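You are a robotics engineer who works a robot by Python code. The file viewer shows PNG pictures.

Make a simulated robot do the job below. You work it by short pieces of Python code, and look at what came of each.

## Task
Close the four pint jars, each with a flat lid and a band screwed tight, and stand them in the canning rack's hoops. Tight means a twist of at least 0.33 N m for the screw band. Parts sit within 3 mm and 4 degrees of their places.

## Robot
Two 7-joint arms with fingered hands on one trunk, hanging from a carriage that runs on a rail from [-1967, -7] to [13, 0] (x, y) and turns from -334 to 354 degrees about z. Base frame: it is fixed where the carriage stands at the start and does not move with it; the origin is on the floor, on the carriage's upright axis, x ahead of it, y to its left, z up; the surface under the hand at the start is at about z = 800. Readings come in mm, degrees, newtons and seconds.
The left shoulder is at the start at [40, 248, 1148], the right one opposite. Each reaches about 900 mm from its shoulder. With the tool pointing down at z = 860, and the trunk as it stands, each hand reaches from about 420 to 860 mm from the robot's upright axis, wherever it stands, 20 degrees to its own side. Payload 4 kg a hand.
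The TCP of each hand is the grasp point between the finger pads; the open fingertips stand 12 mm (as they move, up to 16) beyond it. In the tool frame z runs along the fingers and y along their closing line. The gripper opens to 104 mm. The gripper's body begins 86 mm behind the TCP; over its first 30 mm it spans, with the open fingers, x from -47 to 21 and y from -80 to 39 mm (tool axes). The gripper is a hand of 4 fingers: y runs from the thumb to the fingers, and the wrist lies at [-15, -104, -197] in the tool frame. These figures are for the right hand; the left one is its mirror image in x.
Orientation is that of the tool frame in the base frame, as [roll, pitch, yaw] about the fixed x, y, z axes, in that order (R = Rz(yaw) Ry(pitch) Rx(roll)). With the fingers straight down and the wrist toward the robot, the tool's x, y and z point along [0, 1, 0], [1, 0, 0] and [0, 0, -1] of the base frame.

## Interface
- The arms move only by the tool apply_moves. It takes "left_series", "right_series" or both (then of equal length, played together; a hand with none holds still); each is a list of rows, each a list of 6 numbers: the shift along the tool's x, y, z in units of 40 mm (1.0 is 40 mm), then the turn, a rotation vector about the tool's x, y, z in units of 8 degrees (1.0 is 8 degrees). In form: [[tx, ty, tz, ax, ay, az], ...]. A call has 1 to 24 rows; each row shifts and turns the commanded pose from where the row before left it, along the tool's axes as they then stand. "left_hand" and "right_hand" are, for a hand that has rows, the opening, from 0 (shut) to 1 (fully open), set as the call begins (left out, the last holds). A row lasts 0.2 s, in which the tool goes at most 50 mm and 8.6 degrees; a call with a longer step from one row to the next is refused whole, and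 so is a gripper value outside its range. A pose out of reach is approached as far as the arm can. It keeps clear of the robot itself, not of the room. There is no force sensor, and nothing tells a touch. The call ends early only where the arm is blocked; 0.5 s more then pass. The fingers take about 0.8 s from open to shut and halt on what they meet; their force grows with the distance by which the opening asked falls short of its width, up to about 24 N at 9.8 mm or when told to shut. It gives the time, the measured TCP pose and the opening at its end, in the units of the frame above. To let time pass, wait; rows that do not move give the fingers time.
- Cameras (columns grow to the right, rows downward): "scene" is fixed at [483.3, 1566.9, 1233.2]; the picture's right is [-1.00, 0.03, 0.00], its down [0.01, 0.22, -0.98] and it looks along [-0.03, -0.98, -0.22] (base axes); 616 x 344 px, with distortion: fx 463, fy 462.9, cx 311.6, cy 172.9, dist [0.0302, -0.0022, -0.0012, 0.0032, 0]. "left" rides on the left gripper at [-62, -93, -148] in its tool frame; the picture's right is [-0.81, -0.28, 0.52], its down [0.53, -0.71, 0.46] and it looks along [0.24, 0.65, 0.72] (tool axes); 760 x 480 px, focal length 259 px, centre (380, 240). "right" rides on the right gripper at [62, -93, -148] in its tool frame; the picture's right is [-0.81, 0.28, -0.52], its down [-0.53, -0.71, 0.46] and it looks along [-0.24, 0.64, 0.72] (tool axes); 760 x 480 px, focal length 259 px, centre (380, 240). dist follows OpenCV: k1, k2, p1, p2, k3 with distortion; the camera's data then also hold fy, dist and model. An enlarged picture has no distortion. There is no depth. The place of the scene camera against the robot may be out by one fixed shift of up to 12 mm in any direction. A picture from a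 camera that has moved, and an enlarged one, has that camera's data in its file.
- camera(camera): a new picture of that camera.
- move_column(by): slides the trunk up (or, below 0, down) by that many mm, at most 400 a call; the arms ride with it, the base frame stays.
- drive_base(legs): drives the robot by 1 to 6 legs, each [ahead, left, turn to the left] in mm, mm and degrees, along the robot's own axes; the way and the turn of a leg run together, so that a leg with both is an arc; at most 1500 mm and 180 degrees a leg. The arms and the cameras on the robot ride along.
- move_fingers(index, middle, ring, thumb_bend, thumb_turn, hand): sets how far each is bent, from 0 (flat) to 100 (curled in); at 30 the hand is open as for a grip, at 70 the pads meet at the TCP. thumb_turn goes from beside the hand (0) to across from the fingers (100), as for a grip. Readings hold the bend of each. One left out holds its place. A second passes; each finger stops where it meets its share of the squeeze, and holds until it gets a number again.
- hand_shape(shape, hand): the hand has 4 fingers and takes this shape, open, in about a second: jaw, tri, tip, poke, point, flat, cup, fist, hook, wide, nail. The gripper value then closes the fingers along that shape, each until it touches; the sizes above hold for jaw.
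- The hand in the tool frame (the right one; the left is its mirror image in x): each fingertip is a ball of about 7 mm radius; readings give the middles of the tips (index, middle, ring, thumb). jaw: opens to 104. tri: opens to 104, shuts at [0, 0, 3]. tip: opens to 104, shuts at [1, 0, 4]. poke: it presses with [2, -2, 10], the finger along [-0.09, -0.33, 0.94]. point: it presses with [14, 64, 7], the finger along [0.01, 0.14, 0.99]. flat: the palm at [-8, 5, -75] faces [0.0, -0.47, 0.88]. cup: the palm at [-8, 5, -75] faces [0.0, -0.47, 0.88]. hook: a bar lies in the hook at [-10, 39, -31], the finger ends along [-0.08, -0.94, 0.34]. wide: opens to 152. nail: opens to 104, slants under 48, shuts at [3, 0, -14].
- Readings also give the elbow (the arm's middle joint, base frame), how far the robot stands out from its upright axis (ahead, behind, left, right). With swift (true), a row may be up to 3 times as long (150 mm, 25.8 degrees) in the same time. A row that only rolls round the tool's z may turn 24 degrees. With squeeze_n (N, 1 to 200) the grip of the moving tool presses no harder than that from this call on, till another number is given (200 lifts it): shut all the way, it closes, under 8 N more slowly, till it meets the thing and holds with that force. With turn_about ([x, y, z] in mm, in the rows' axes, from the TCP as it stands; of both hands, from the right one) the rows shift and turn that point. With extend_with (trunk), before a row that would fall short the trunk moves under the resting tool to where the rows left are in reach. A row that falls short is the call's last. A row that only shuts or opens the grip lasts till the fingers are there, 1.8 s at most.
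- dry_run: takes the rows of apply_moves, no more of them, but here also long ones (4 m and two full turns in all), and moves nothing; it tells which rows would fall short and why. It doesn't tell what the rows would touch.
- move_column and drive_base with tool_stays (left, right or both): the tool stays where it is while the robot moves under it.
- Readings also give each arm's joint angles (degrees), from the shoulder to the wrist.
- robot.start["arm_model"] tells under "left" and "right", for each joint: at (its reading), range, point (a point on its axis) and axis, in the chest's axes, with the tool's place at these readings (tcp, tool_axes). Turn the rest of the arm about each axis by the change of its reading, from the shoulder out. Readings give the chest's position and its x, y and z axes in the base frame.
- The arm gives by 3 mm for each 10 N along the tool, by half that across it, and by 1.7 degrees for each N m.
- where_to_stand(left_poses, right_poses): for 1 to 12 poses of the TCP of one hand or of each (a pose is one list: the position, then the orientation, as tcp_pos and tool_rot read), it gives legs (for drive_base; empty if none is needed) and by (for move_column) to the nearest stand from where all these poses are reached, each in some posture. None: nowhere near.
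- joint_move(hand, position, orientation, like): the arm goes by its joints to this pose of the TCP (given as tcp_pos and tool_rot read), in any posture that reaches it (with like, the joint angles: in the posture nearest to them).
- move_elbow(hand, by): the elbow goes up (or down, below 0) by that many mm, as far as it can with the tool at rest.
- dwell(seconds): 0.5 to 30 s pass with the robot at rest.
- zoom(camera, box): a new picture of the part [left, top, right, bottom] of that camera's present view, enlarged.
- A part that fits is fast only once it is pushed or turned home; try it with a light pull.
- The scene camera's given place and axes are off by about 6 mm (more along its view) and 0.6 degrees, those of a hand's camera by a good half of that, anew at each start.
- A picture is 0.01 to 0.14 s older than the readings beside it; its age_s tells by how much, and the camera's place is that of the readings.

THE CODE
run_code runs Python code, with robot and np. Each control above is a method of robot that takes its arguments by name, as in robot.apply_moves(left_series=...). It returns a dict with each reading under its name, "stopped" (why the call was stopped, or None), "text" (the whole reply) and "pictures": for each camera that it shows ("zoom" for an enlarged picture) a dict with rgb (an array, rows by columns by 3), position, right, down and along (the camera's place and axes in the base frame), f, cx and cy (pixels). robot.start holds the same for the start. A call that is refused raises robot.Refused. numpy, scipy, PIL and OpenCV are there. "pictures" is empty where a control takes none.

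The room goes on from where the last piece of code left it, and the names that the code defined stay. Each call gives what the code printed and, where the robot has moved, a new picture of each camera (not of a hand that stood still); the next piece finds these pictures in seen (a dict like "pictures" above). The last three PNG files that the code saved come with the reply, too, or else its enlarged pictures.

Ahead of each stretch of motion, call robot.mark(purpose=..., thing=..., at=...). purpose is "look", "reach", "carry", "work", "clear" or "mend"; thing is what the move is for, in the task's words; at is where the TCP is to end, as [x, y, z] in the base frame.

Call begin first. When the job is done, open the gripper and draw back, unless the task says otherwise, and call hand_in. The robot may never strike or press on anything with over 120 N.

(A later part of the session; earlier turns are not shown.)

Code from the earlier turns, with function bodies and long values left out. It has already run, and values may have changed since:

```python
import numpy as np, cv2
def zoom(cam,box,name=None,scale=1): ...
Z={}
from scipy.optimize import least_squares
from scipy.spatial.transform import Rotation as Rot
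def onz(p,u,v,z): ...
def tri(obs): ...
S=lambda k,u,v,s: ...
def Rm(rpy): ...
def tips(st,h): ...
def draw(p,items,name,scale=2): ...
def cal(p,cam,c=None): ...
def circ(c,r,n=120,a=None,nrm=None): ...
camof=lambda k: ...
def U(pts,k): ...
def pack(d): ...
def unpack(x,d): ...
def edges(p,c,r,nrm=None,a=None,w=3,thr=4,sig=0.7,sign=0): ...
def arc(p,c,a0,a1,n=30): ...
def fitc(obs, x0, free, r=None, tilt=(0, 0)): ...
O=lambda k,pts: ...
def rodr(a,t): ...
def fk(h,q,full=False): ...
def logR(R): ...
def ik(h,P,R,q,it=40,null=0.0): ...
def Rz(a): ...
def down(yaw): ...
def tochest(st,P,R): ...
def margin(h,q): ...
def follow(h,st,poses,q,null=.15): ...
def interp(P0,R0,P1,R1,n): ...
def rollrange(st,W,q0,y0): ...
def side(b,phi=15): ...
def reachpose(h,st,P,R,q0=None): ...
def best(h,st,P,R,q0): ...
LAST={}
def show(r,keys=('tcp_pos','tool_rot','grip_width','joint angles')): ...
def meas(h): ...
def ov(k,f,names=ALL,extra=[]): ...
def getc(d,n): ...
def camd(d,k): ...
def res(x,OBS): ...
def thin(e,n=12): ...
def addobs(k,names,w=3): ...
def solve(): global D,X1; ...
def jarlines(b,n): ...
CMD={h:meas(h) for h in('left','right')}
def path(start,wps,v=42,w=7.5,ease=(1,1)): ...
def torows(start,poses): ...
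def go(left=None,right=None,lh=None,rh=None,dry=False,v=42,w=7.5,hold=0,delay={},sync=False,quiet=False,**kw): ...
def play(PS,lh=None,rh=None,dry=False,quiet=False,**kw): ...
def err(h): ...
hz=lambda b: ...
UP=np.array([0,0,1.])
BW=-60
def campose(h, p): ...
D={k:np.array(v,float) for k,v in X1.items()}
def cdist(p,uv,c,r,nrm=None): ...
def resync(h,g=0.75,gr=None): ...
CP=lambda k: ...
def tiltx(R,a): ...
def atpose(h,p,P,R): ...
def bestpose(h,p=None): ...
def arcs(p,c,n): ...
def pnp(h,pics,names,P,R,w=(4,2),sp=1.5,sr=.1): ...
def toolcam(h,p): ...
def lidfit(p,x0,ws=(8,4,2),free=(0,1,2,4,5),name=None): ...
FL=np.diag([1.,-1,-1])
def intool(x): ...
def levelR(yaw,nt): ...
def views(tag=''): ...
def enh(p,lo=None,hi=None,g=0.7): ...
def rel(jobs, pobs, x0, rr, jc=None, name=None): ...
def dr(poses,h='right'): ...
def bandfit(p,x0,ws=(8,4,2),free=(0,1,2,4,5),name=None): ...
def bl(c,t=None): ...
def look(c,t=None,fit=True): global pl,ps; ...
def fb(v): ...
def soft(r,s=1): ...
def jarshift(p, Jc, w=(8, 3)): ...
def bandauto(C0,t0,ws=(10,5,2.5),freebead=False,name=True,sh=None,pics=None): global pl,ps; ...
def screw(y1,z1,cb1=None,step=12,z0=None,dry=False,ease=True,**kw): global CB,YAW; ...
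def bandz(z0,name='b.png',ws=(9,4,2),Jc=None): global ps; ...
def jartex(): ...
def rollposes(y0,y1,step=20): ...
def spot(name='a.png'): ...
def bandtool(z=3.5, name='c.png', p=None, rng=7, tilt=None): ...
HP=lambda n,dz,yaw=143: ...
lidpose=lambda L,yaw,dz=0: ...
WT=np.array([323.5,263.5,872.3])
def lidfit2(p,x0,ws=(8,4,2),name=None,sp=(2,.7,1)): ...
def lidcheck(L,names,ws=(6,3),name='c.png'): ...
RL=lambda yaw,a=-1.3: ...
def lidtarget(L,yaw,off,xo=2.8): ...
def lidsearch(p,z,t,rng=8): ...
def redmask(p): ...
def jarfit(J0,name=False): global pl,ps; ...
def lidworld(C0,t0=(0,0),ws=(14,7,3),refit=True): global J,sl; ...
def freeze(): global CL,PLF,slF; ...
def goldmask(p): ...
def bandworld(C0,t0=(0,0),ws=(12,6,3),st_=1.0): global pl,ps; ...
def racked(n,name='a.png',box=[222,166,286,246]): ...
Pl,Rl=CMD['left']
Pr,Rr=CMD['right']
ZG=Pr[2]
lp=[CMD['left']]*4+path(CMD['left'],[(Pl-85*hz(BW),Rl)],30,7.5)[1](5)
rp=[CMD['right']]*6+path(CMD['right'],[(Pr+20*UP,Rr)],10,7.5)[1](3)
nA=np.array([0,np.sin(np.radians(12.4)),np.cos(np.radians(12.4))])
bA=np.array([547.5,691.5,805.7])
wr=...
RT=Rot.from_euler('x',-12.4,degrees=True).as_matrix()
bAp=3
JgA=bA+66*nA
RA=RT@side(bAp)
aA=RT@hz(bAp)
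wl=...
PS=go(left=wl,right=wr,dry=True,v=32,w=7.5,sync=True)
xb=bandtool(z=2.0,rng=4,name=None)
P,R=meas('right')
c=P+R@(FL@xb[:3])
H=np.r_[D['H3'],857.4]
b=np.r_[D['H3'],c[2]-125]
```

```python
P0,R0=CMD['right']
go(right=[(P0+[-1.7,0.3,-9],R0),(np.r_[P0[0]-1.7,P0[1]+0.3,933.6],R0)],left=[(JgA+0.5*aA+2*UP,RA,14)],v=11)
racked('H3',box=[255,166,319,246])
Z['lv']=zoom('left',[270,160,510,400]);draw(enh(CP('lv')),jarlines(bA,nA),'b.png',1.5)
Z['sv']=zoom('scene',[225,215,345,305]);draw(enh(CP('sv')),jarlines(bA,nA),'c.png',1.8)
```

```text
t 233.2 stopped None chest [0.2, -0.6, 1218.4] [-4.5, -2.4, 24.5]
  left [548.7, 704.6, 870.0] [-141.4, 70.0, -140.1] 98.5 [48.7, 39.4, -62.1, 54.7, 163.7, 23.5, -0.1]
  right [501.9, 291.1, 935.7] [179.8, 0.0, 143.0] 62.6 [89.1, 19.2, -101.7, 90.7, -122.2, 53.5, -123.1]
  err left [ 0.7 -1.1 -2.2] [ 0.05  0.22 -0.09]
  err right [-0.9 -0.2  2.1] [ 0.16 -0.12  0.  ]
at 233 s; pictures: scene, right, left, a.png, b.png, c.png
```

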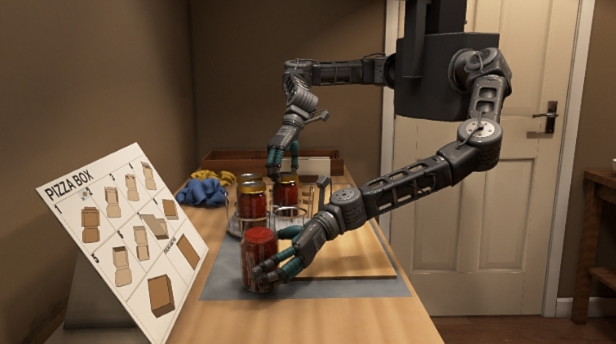

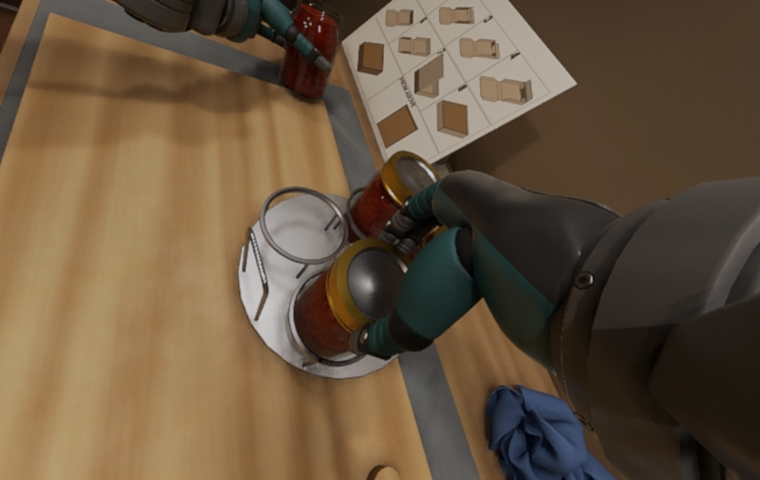

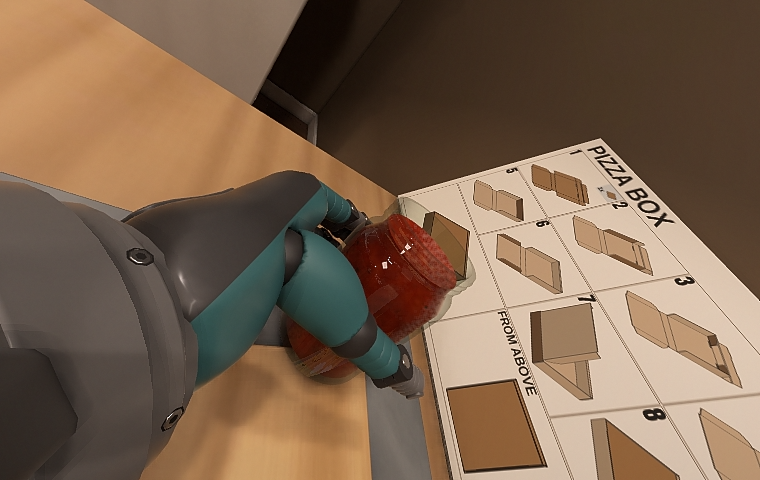

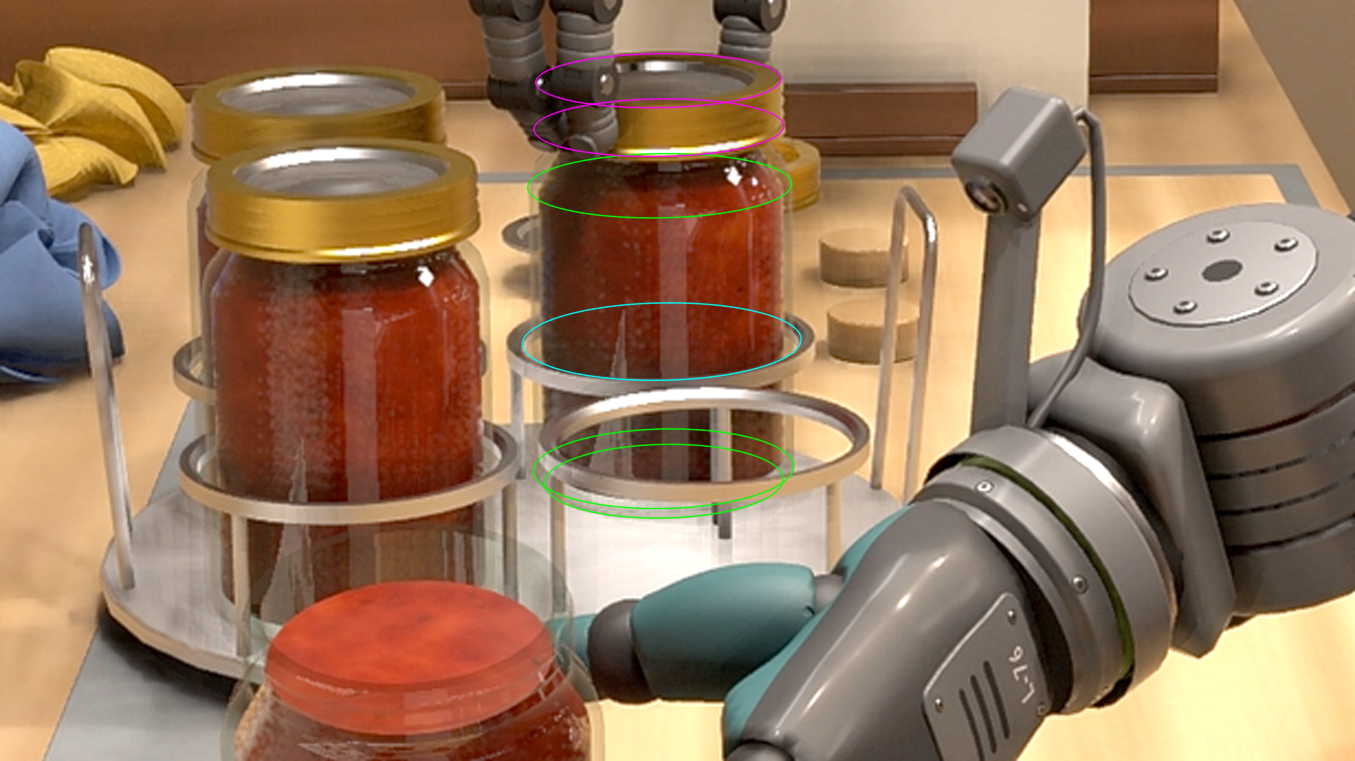

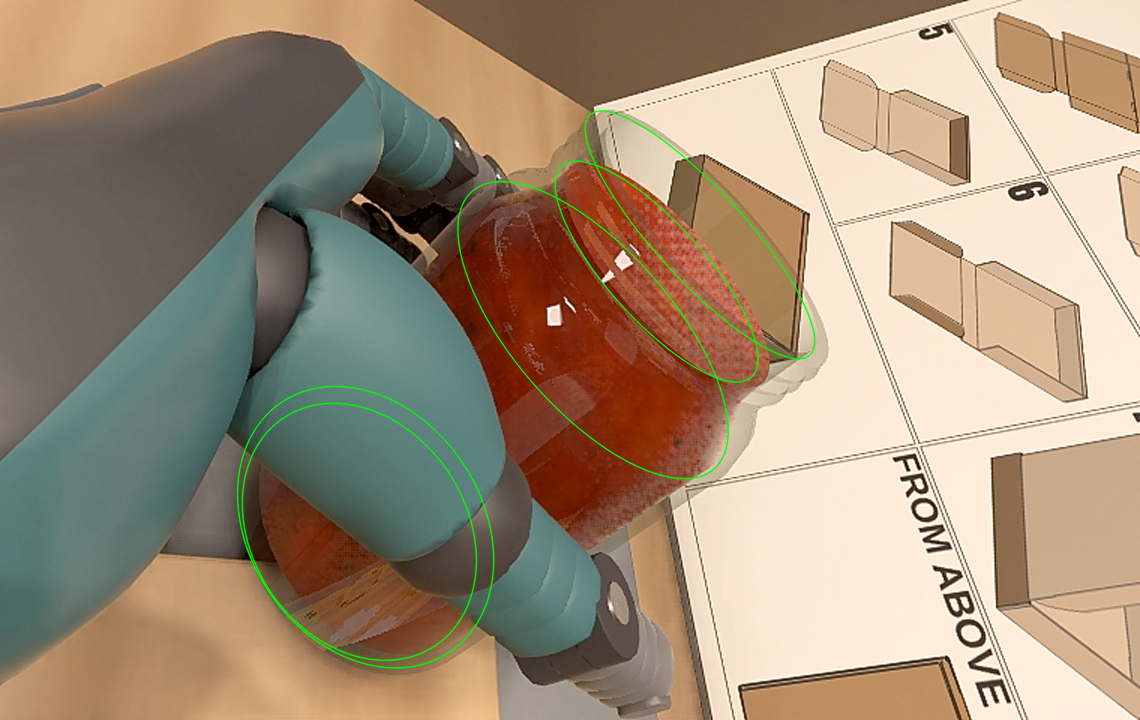

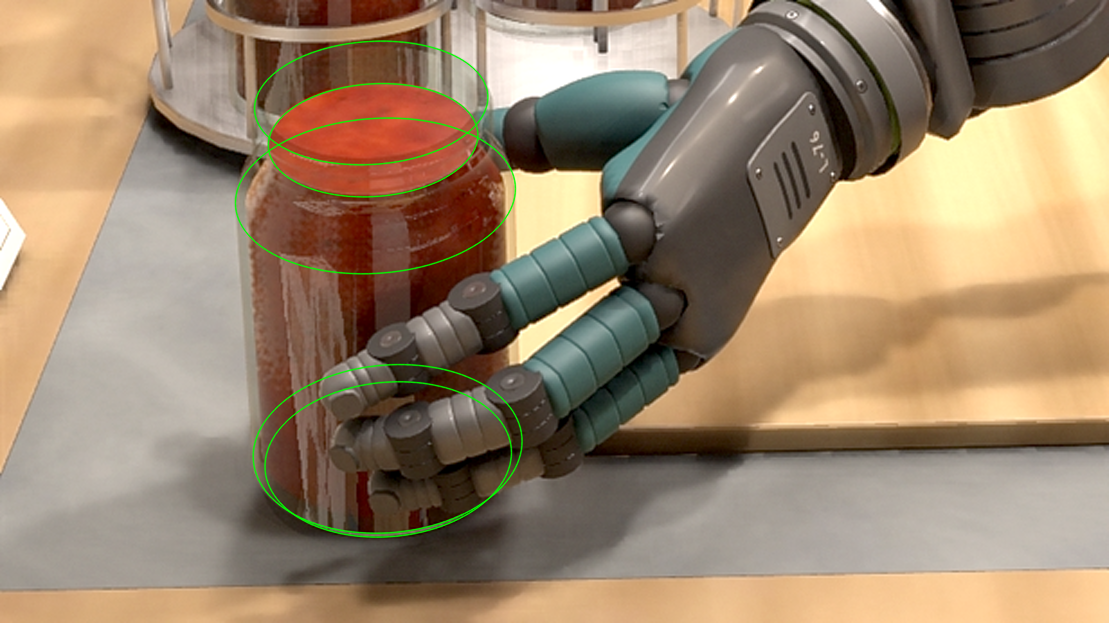

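```python
robot.mark(purpose='reach',thing='grip jar 4 (left); let go of jar 3 (right)',at=list(CMD['left'][0]))
go(left=[CMD['left']],right=[CMD['right']],lh=0.0,rh=0.82,hold=4)
print(LAST['left_fingertips'],LAST['right_fingertips'])
Z['lv']=zoom('left',[270,160,510,400]);draw(enh(CP('lv')),jarlines(bA,nA),'b.png',1.5)
Z['sv']=zoom('scene',[225,165,345,305]);draw(enh(CP('sv')),jarlines(bA,nA)+bl(np.r_[D['H3'],937.5]),'c.png',2.4)
```

```text
t 236.3 stopped None chest [0.4, -0.5, 1218.3] [-4.5, -2.4, 24.5]
  left [550.3, 705.1, 870.0] [-141.8, 70.0, -140.5] 68.8 [48.7, 39.2, -62.0, 54.5, 163.3, 23.6, 0.0]
  right [502.7, 291.5, 934.9] [179.8, 0.0, 143.0] 86.4 [88.9, 19.1, -101.9, 90.8, -122.5, 53.5, -122.8]
  err left [ 2.3 -0.6 -2.2] [ 0.16  0.3  -0.12]
  err right [-0.1  0.2  1.3] [ 0.16 -0.12  0.  ]
[[-6.3, 39.6, 4.2], [10.1, 42.4, 4.0], [27.0, 42.2, -0.1], [-1.2, -43.9, 3.6]] [[9.5, 49.9, 3.7], [-8.8, 50.9, 4.0], [-24.9, -7.3, -56.7], [0.1, -51.3, 3.5]]
at 236 s; pictures: scene, right, left, b.png, c.png
```

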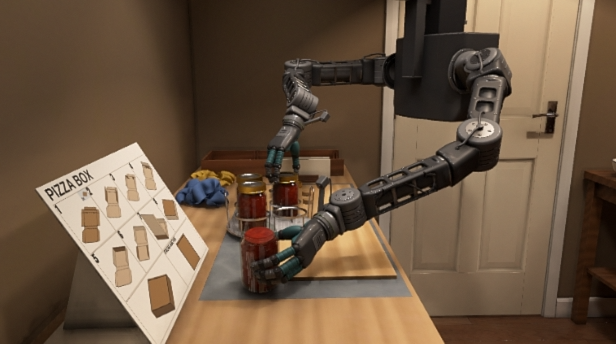

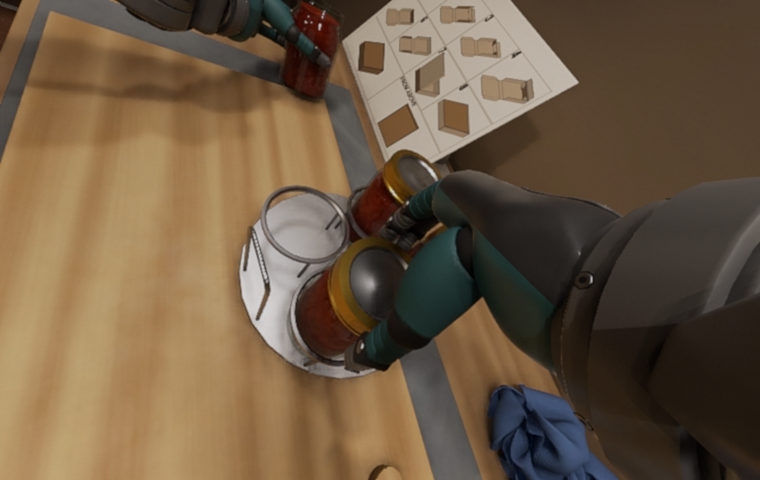

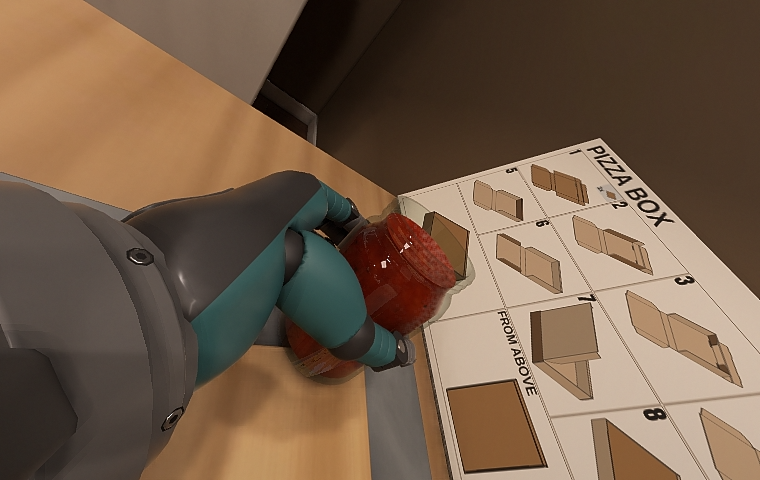

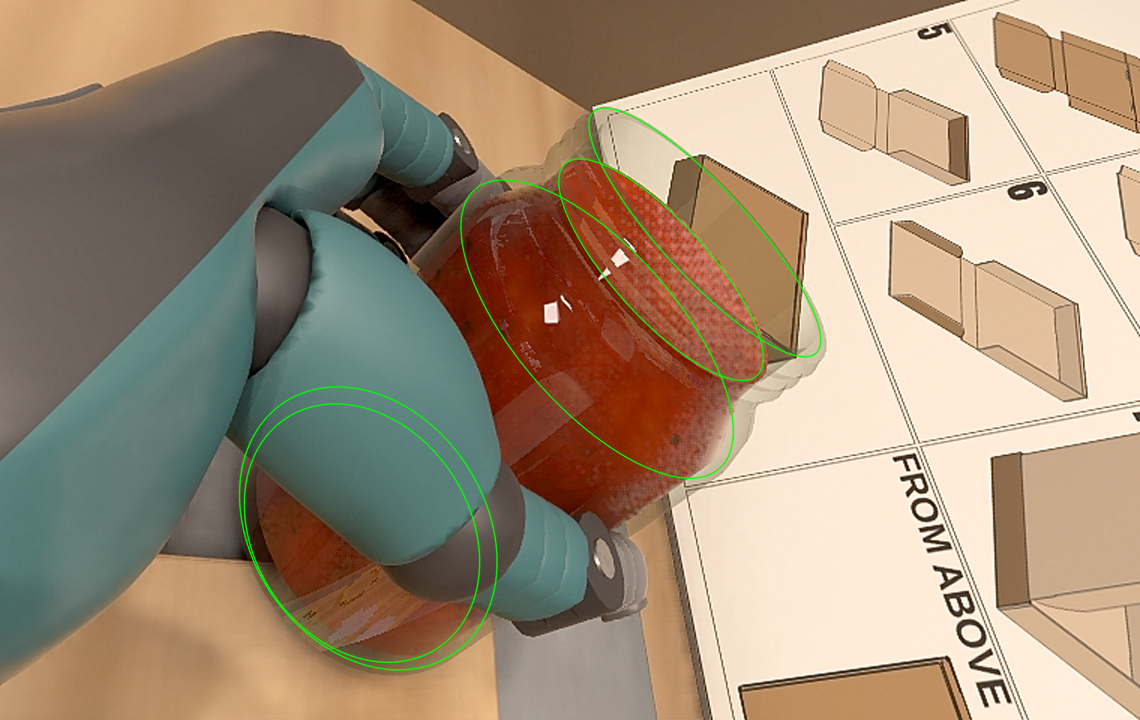

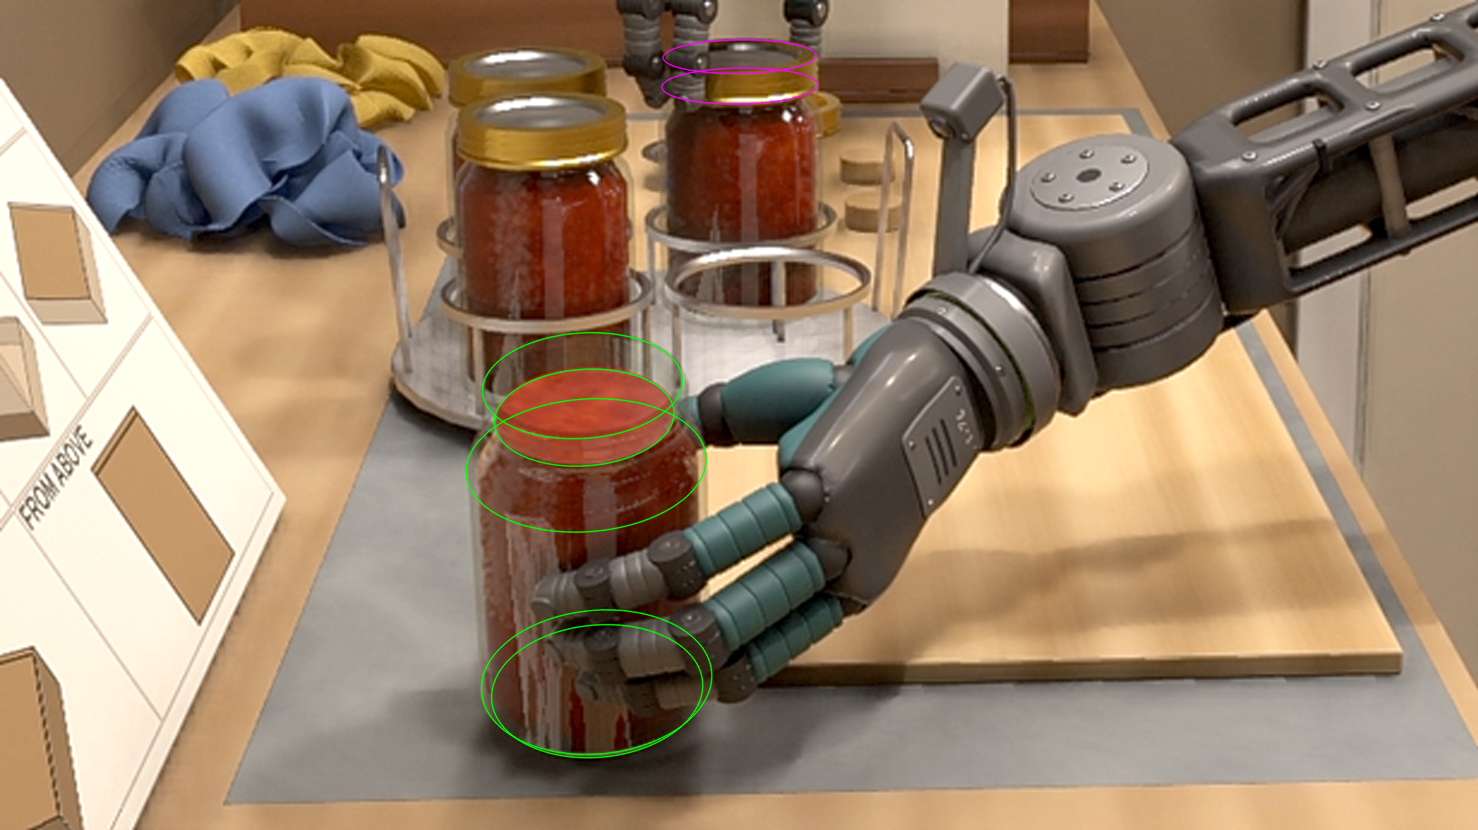

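```python
L=np.r_[D['L2'],825.9];RLp=RL(145)
PLp=L+2.9*UP-RLp@[4.6,0.2,0]-[2.1,1.8,-0.4];print(PLp)
Pl=CMD['left'][0];P0,R0=CMD['right']
RTh=Rot.from_euler('x',-7,degrees=True).as_matrix()
wl=[(Pl+[-1,-2,18],RTh@side(bAp),10),(np.r_[525,680,904.],side(0)),(np.r_[410,545,904.],side(-24)),(np.r_[338,400,902.],side(-46)),(WT+[-1,12,25],side(-59)),(WT+[0,0,14],side(BW),12)]
wr=[(P0+34*UP,R0,14),(np.r_[514,190,968.],down(144)),(PLp+[-3,20,62],RL(145)),(PLp+8*UP,RLp)]
nl,fl=path(CMD['left'],wl,30,4.5);nr,fr=path(CMD['right'],wr,32,7.5);print(nl,nr)
lp=fl(nl);rp=fr(max(nr,len(lp)-5));rp+=[rp[-1]]*(len(lp)-len(rp))
play({'left':lp,'right':rp},dry=True)
print(np.c_[[p[0] for p in lp],[p[0] for p in rp]].round(0))
print([(j['range']) for j in robot.start['arm_model']['left']['joints']] if 'joints' in robot.start['arm_model']['left'] else robot.start['arm_model']['left'])
```

```text
[533.69  39.01 829.2 ]
21 13
left 21 rows: every row is in reach
left fingertips at the last pose, as now bent (base frame): [[362.0, 278.0, 890.0], [361.0, 283.0, 873.0], [357.0, 290.0, 859.0], [288.0, 239.0, 885.0]]
right 21 rows: every row is in reach
right fingertips at the last pose, as now bent (base frame): [[555.0, 85.0, 835.0], [570.0, 75.0, 835.0], [549.0, 18.0, 894.0], [505.0, -3.0, 834.0]]
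[[548. 706. 877. 503. 291. 941.]
 [547. 705. 885. 503. 291. 954.]
 [543. 700. 895. 503. 291. 965.]
 [527. 682. 904. 503. 289. 968.]
 [509. 663. 904. 505. 268. 968.]
 [488. 640. 904. 509. 234. 968.]
 [466. 616. 904. 513. 200. 968.]
 [443. 590. 904. 516. 173. 966.]
 [422. 563. 904. 519. 146. 958.]
 [405. 537. 904. 523. 119. 945.]
 [387. 509. 904. 526.  94. 928.]
 [371. 481. 903. 529.  73. 909.]
 [356. 453. 903. 531.  58. 889.]
 [344. 423. 902. 532.  47. 866.]
 [337. 393. 902. 533.  41. 847.]
 [331. 357. 901. 534.  39. 837.]
 [326. 320. 900. 534.  39. 837.]
 [323. 290. 899. 534.  39. 837.]
 [323. 272. 896. 534.  39. 837.]
 [323. 265. 890. 534.  39. 837.]
 [324. 264. 886. 534.  39. 837.]]
{'at': [-8.56, 75.86, 43.03, 121.58, 79.76, -92.28, 21.5], 'range': [[-66.0, 170.0], [-23.0, 147.0], [-147.0, 147.0], [2.0, 144.0], [-164.0, 164.0], [-115.0, 115.0], [-172.0, 172.0]], 'point': [[40.0, 176.5, 0.0], [40.0, 248.3, 0.0], [36.5, 342.7, -23.5], [53.5, 568.0, -61.6], [146.6, 555.0, 7.4], [318.4, 467.6, 148.7], [351.5, 467.6, 104.8]], 'axis': [[0.0, -1.0, 0.0], [0.9889, 0.0, -0.1489], [0.0364, -0.9697, 0.2416], [0.5693, -0.1786, -0.8025], [-0.7188, 0.3658, -0.5913], [-0.2916, -0.9306, -0.2212], [-0.6021, -0.0012, 0.7984]], 'slides': [False, False, False, False, False, False, False], 'tcp': [422.9, 452.8, -48.5], 'tool_axes': [[-0.0011, 1.0, 0.0006], [1.0, 0.0011, 0.0003], [0.0003, 0.0006, -1.0]]}
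at 236 s; pictures: scene
```

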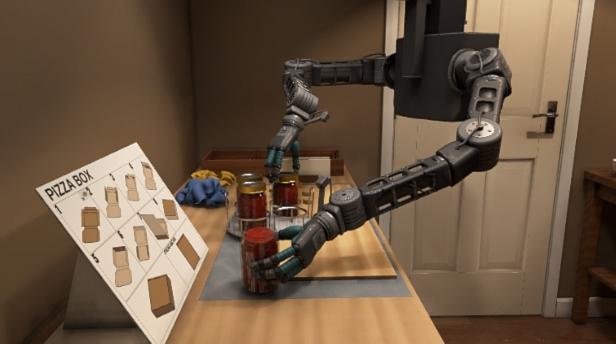

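```python
robot.mark(purpose='carry',thing='jar 4 to the work spot (left); right hand reaches for the last flat lid',at=list(WT+14*UP))
play({'left':lp,'right':rp})
print(LAST['left_fingertips'])
p=zoom('right',[320,215,440,365])
x=lidfit2(p,lidsearch(p,-10.9,[1.3,0]),ws=(3,2),sp=(2,2,1),name=None);print(x)
b=np.r_[322.5,263.5,808.3+12]
Z['sv']=zoom('scene',[305,150,395,230]);draw(enh(CP('sv')),jarlines(b,UP),'a.png',2)
Z['lv']=zoom('left',[260,170,500,410]);draw(enh(CP('lv')),jarlines(b,UP),'b.png',1.5)
Z['rv']=zoom('right',[130,0,330,150]);draw(enh(CP('rv')),jarlines(b,UP),'c.png',1.5)
```

```text
t 240.8 stopped None chest [-0.3, 0.2, 1217.7] [-4.5, -2.4, 24.5]
  left [324.3, 263.8, 885.1] [-179.0, 75.1, 121.2] 67.5 [13.7, 67.7, -61.3, 121.5, 86.0, 13.8, 41.7]
  right [534.3, 37.2, 838.6] [178.6, 0.2, 145.0] 86.4 [81.1, 60.4, -110.1, 114.8, -137.0, 36.1, -131.8]
  err left [ 0.8  0.3 -1.2] [-0.22  0.17  0.23]
  err right [ 0.6 -1.8  1.4] [-0.03 -0.22  0.  ]
[[-6.3, 39.6, 4.2], [10.1, 42.4, 4.0], [27.5, 42.5, -0.1], [-0.1, -43.6, 3.4]]
[  5.98  -1.99 -10.93  33.7    1.12  -0.39]
at 241 s; pictures: scene, right, left, a.png, b.png, c.png
```

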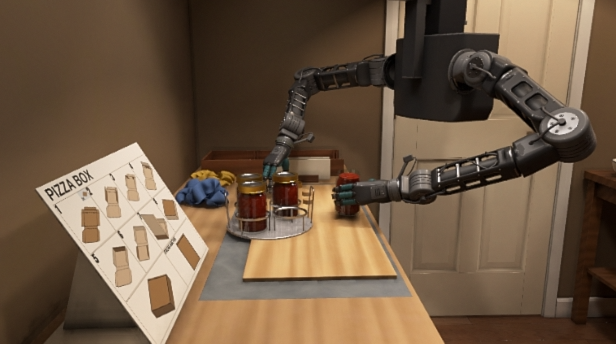

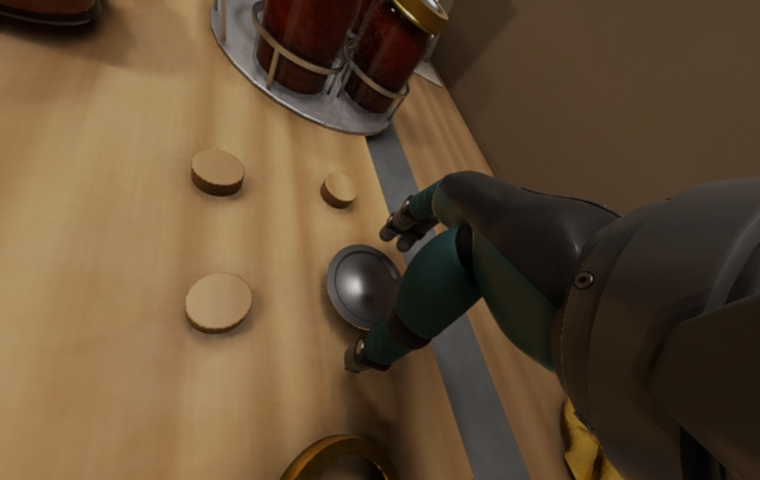

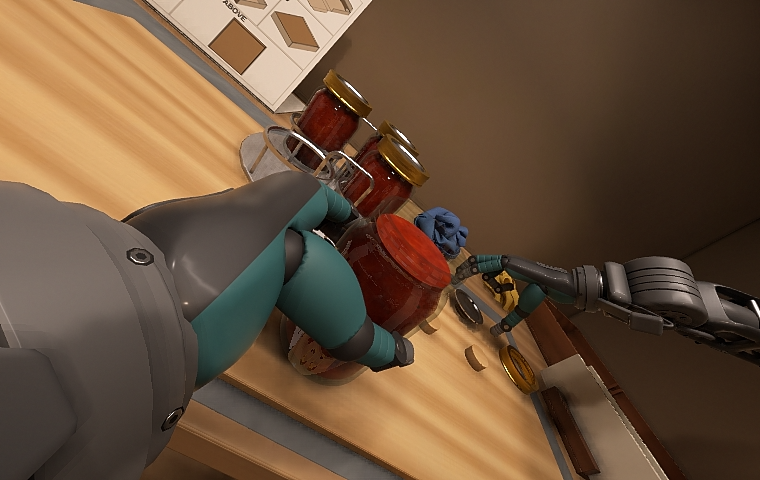

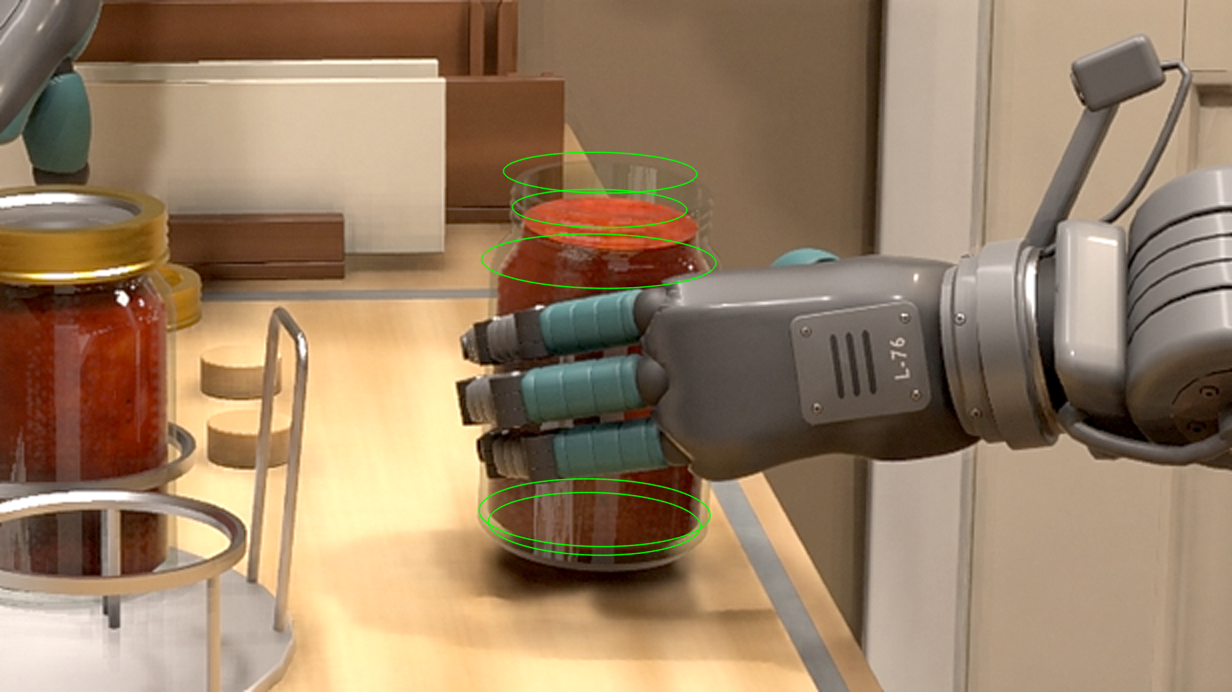

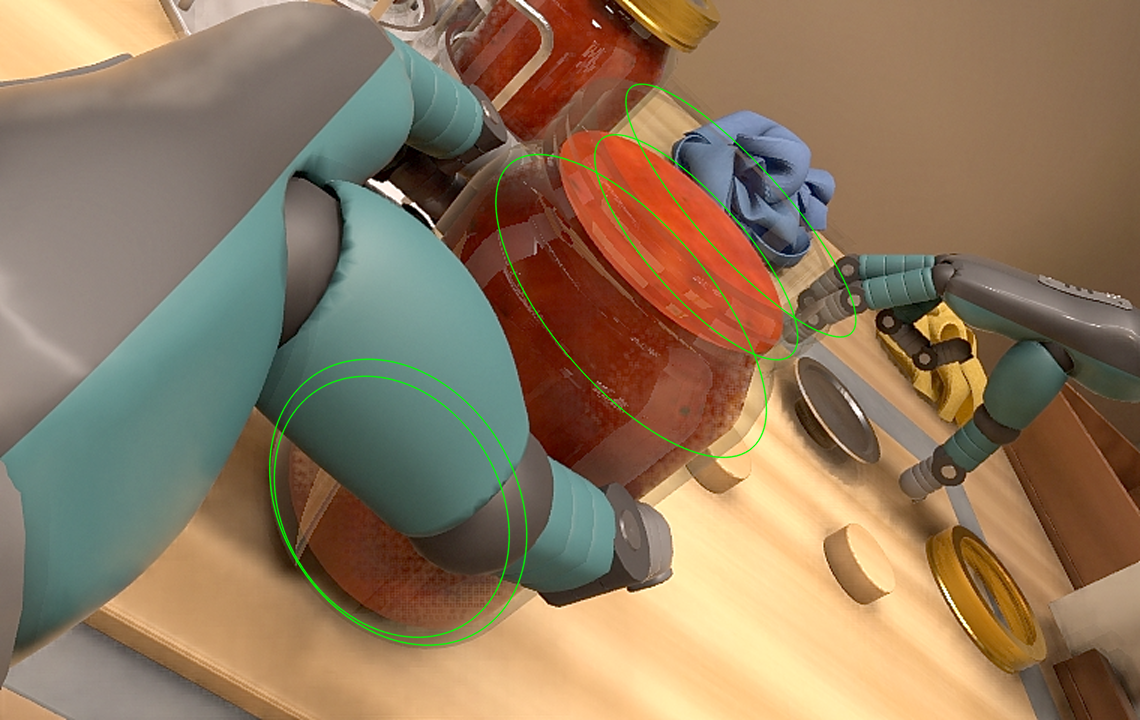

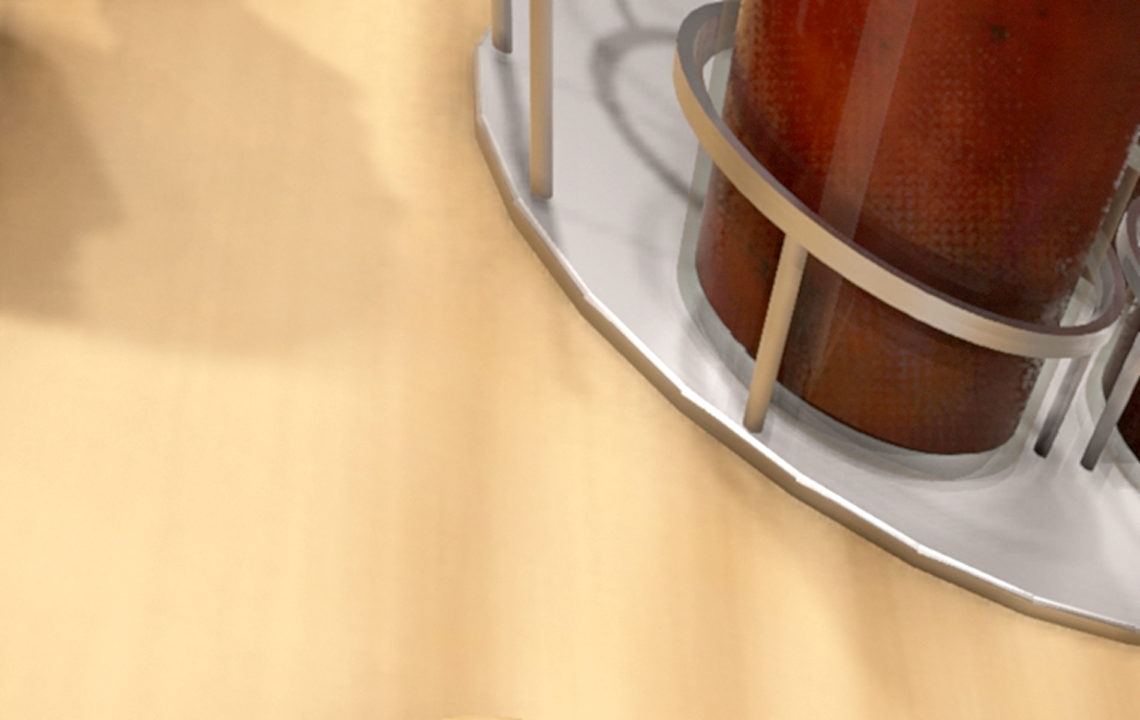

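```python
def redim(p):
    im=p['rgb'].astype(float);c=(im[...,0]-1.0*im[...,1])/(im.sum(2)+20)*300;q=dict(p);q['rgb']=np.dstack([c]*3);return q
def jartilt(v0,ws=(16,10,6,3)):
    Z['lv']=zoom('left',[350,170,500,315]);Z['sv']=zoom('scene',[320,160,374,192]);pl,ps=CP('lv'),CP('sv');v=np.array(v0,float);s_=np.array([-0.6,-1.3,2.0])
    for w in ws:
        el=edges(redim(pl),v[:3]+s_,28.95,v[3:],a=arc(pl,v[:3],-100,100,50),w=w,sig=1.5,sign=-1,thr=2);es=edges(redim(ps),v[:3],28.95,v[3:],a=arc(ps,v[:3],-92,92,50),w=w,sig=1.2,sign=-1,thr=2)
        el2=edges(pl,v[:3]+s_,28.95,v[3:],a=arc(pl,v[:3],115,245,40),w=min(w,8),thr=2);es2=edges(ps,v[:3],28.95,v[3:],a=arc(ps,v[:3],115,245,40),w=min(w,8),thr=2)
        v=least_squares(lambda v:np.r_[soft(cdist(pl,np.r_[el,el2],v[:3]+s_,28.95,v[3:])),soft(cdist(ps,np.r_[es,es2],v[:3],28.95,v[3:]))],v).x
    n=Rot.from_rotvec(np.radians([*v[3:],0])).apply(UP);b=v[:3]-110*n
    draw(enh(pl),jarlines(b+s_,n)+[('uv',np.r_[el,el2],(255,255,0))],'a.png',1.5)
    Z['sv2']=zoom('scene',[305,150,395,230]);draw(enh(CP('sv2')),jarlines(b,n),'b.png',2)
    print('fill',v,'axis',n,'base',b);return b,n
bJ,nJ=jartilt([319,271,927,-4,-2.5])
```

```text
fill [320.45 270.37 926.95  -4.39  -2.03] axis [-0.04  0.08  1.  ] base [324.35 261.95 817.34]
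at 241 s; pictures: a.png, b.png
```

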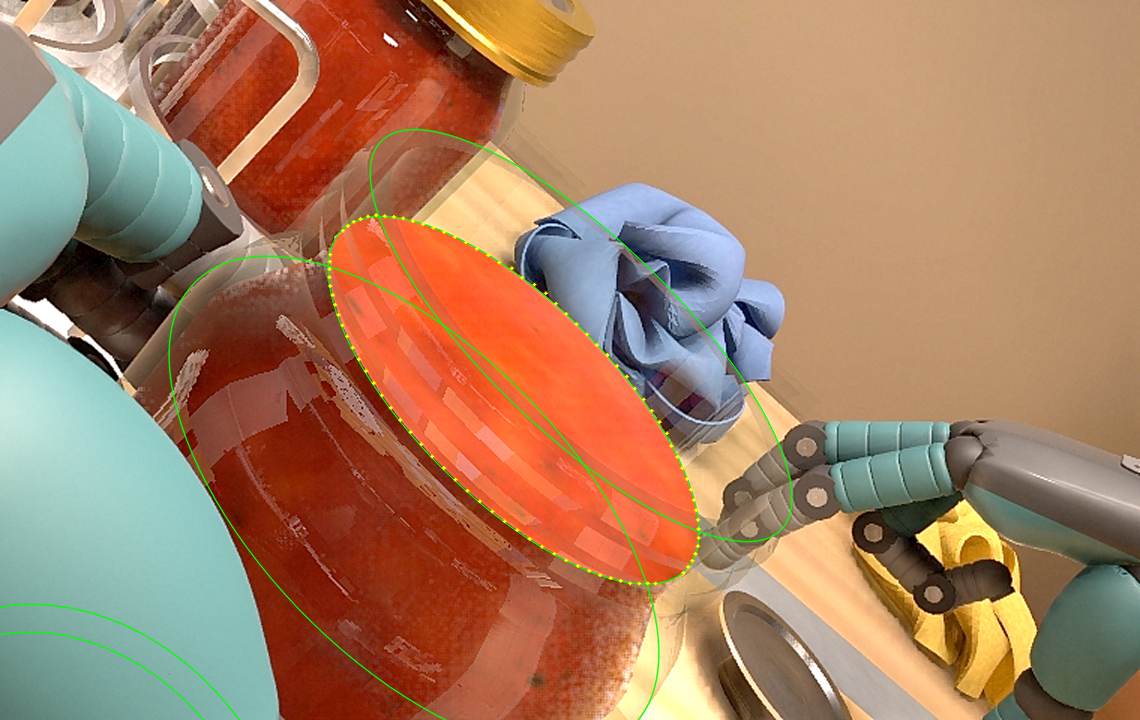

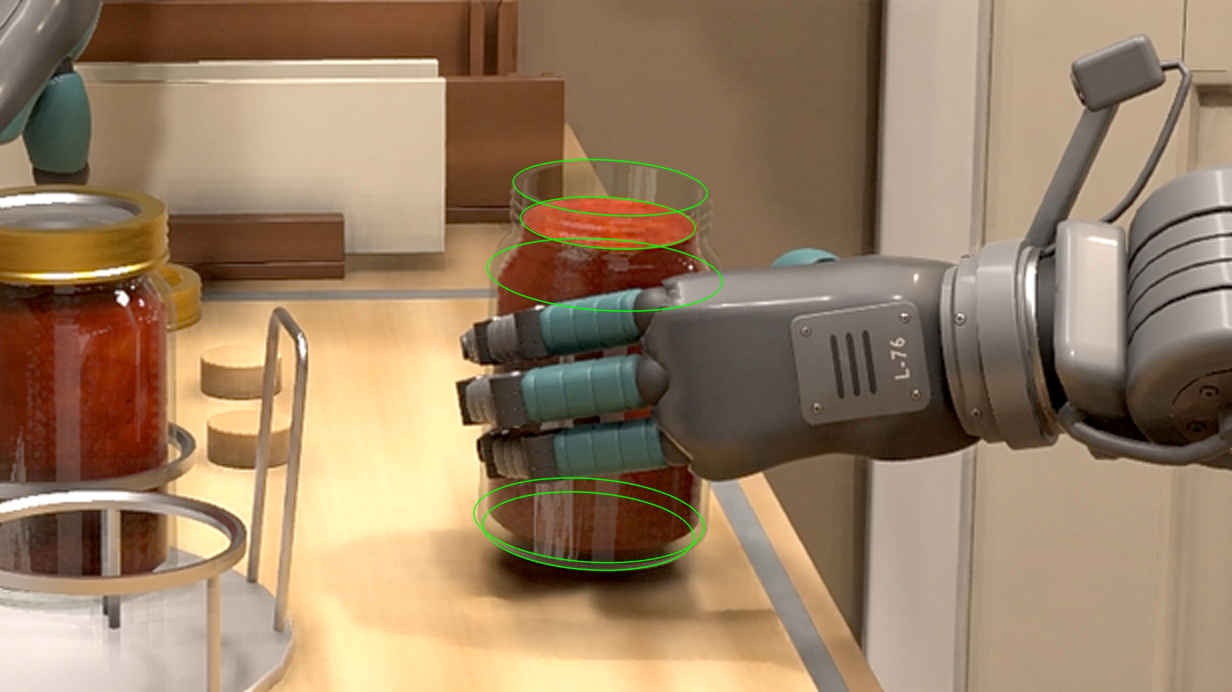

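```python
Pl,Rl=CMD['left'];Pr,Rr=CMD['right']
WT4=Pl+4*hz(BW)-11.0*UP
lp=[(Pl-2.5*UP,Rl),(Pl-5.5*UP,Rl),(Pl+1.5*hz(BW)-8*UP,Rl),(Pl+3*hz(BW)-10*UP,Rl),(WT4,Rl)]
rp=path(CMD['right'],[(Pr+Rr@[1.4,1.2,0]-8.0*UP,Rr)],4,7.5)[1](4);rp+=[rp[-1]]
play({'left':lp,'right':rp})
p=zoom('right',[320,215,440,365])
x=lidfit2(p,lidsearch(p,-2.9,[1.3,0]),ws=(3,2),sp=(2,2,1),name='c.png');print(x)
bJ,nJ=jartilt([324,263,918.2,-0.5,-0.3])
```

```text
t 242.0 stopped None chest [-0.2, 0.3, 1217.8] [-4.5, -2.4, 24.5]
  left [326.5, 260.5, 876.3] [-179.5, 74.9, 120.6] 67.2 [13.6, 66.0, -61.9, 120.0, 84.6, 14.1, 41.9]
  right [534.2, 38.4, 830.1] [178.5, 0.2, 145.0] 86.4 [80.0, 59.6, -109.9, 114.0, -138.4, 35.7, -130.8]
  err left [1.  0.5 1. ] [0.02 0.16 0.12]
  err right [ 1.  -2.4  0.9] [ 0.05 -0.28  0.  ]
[ 4.49 -0.02 -2.97 33.7   1.27 -0.35]
fill [324.09 266.75 919.42  -1.6    0.19] axis [0.   0.03 1.  ] base [323.72 263.68 809.46]
at 242 s; pictures: scene, right, left, c.png, a.png, b.png
```

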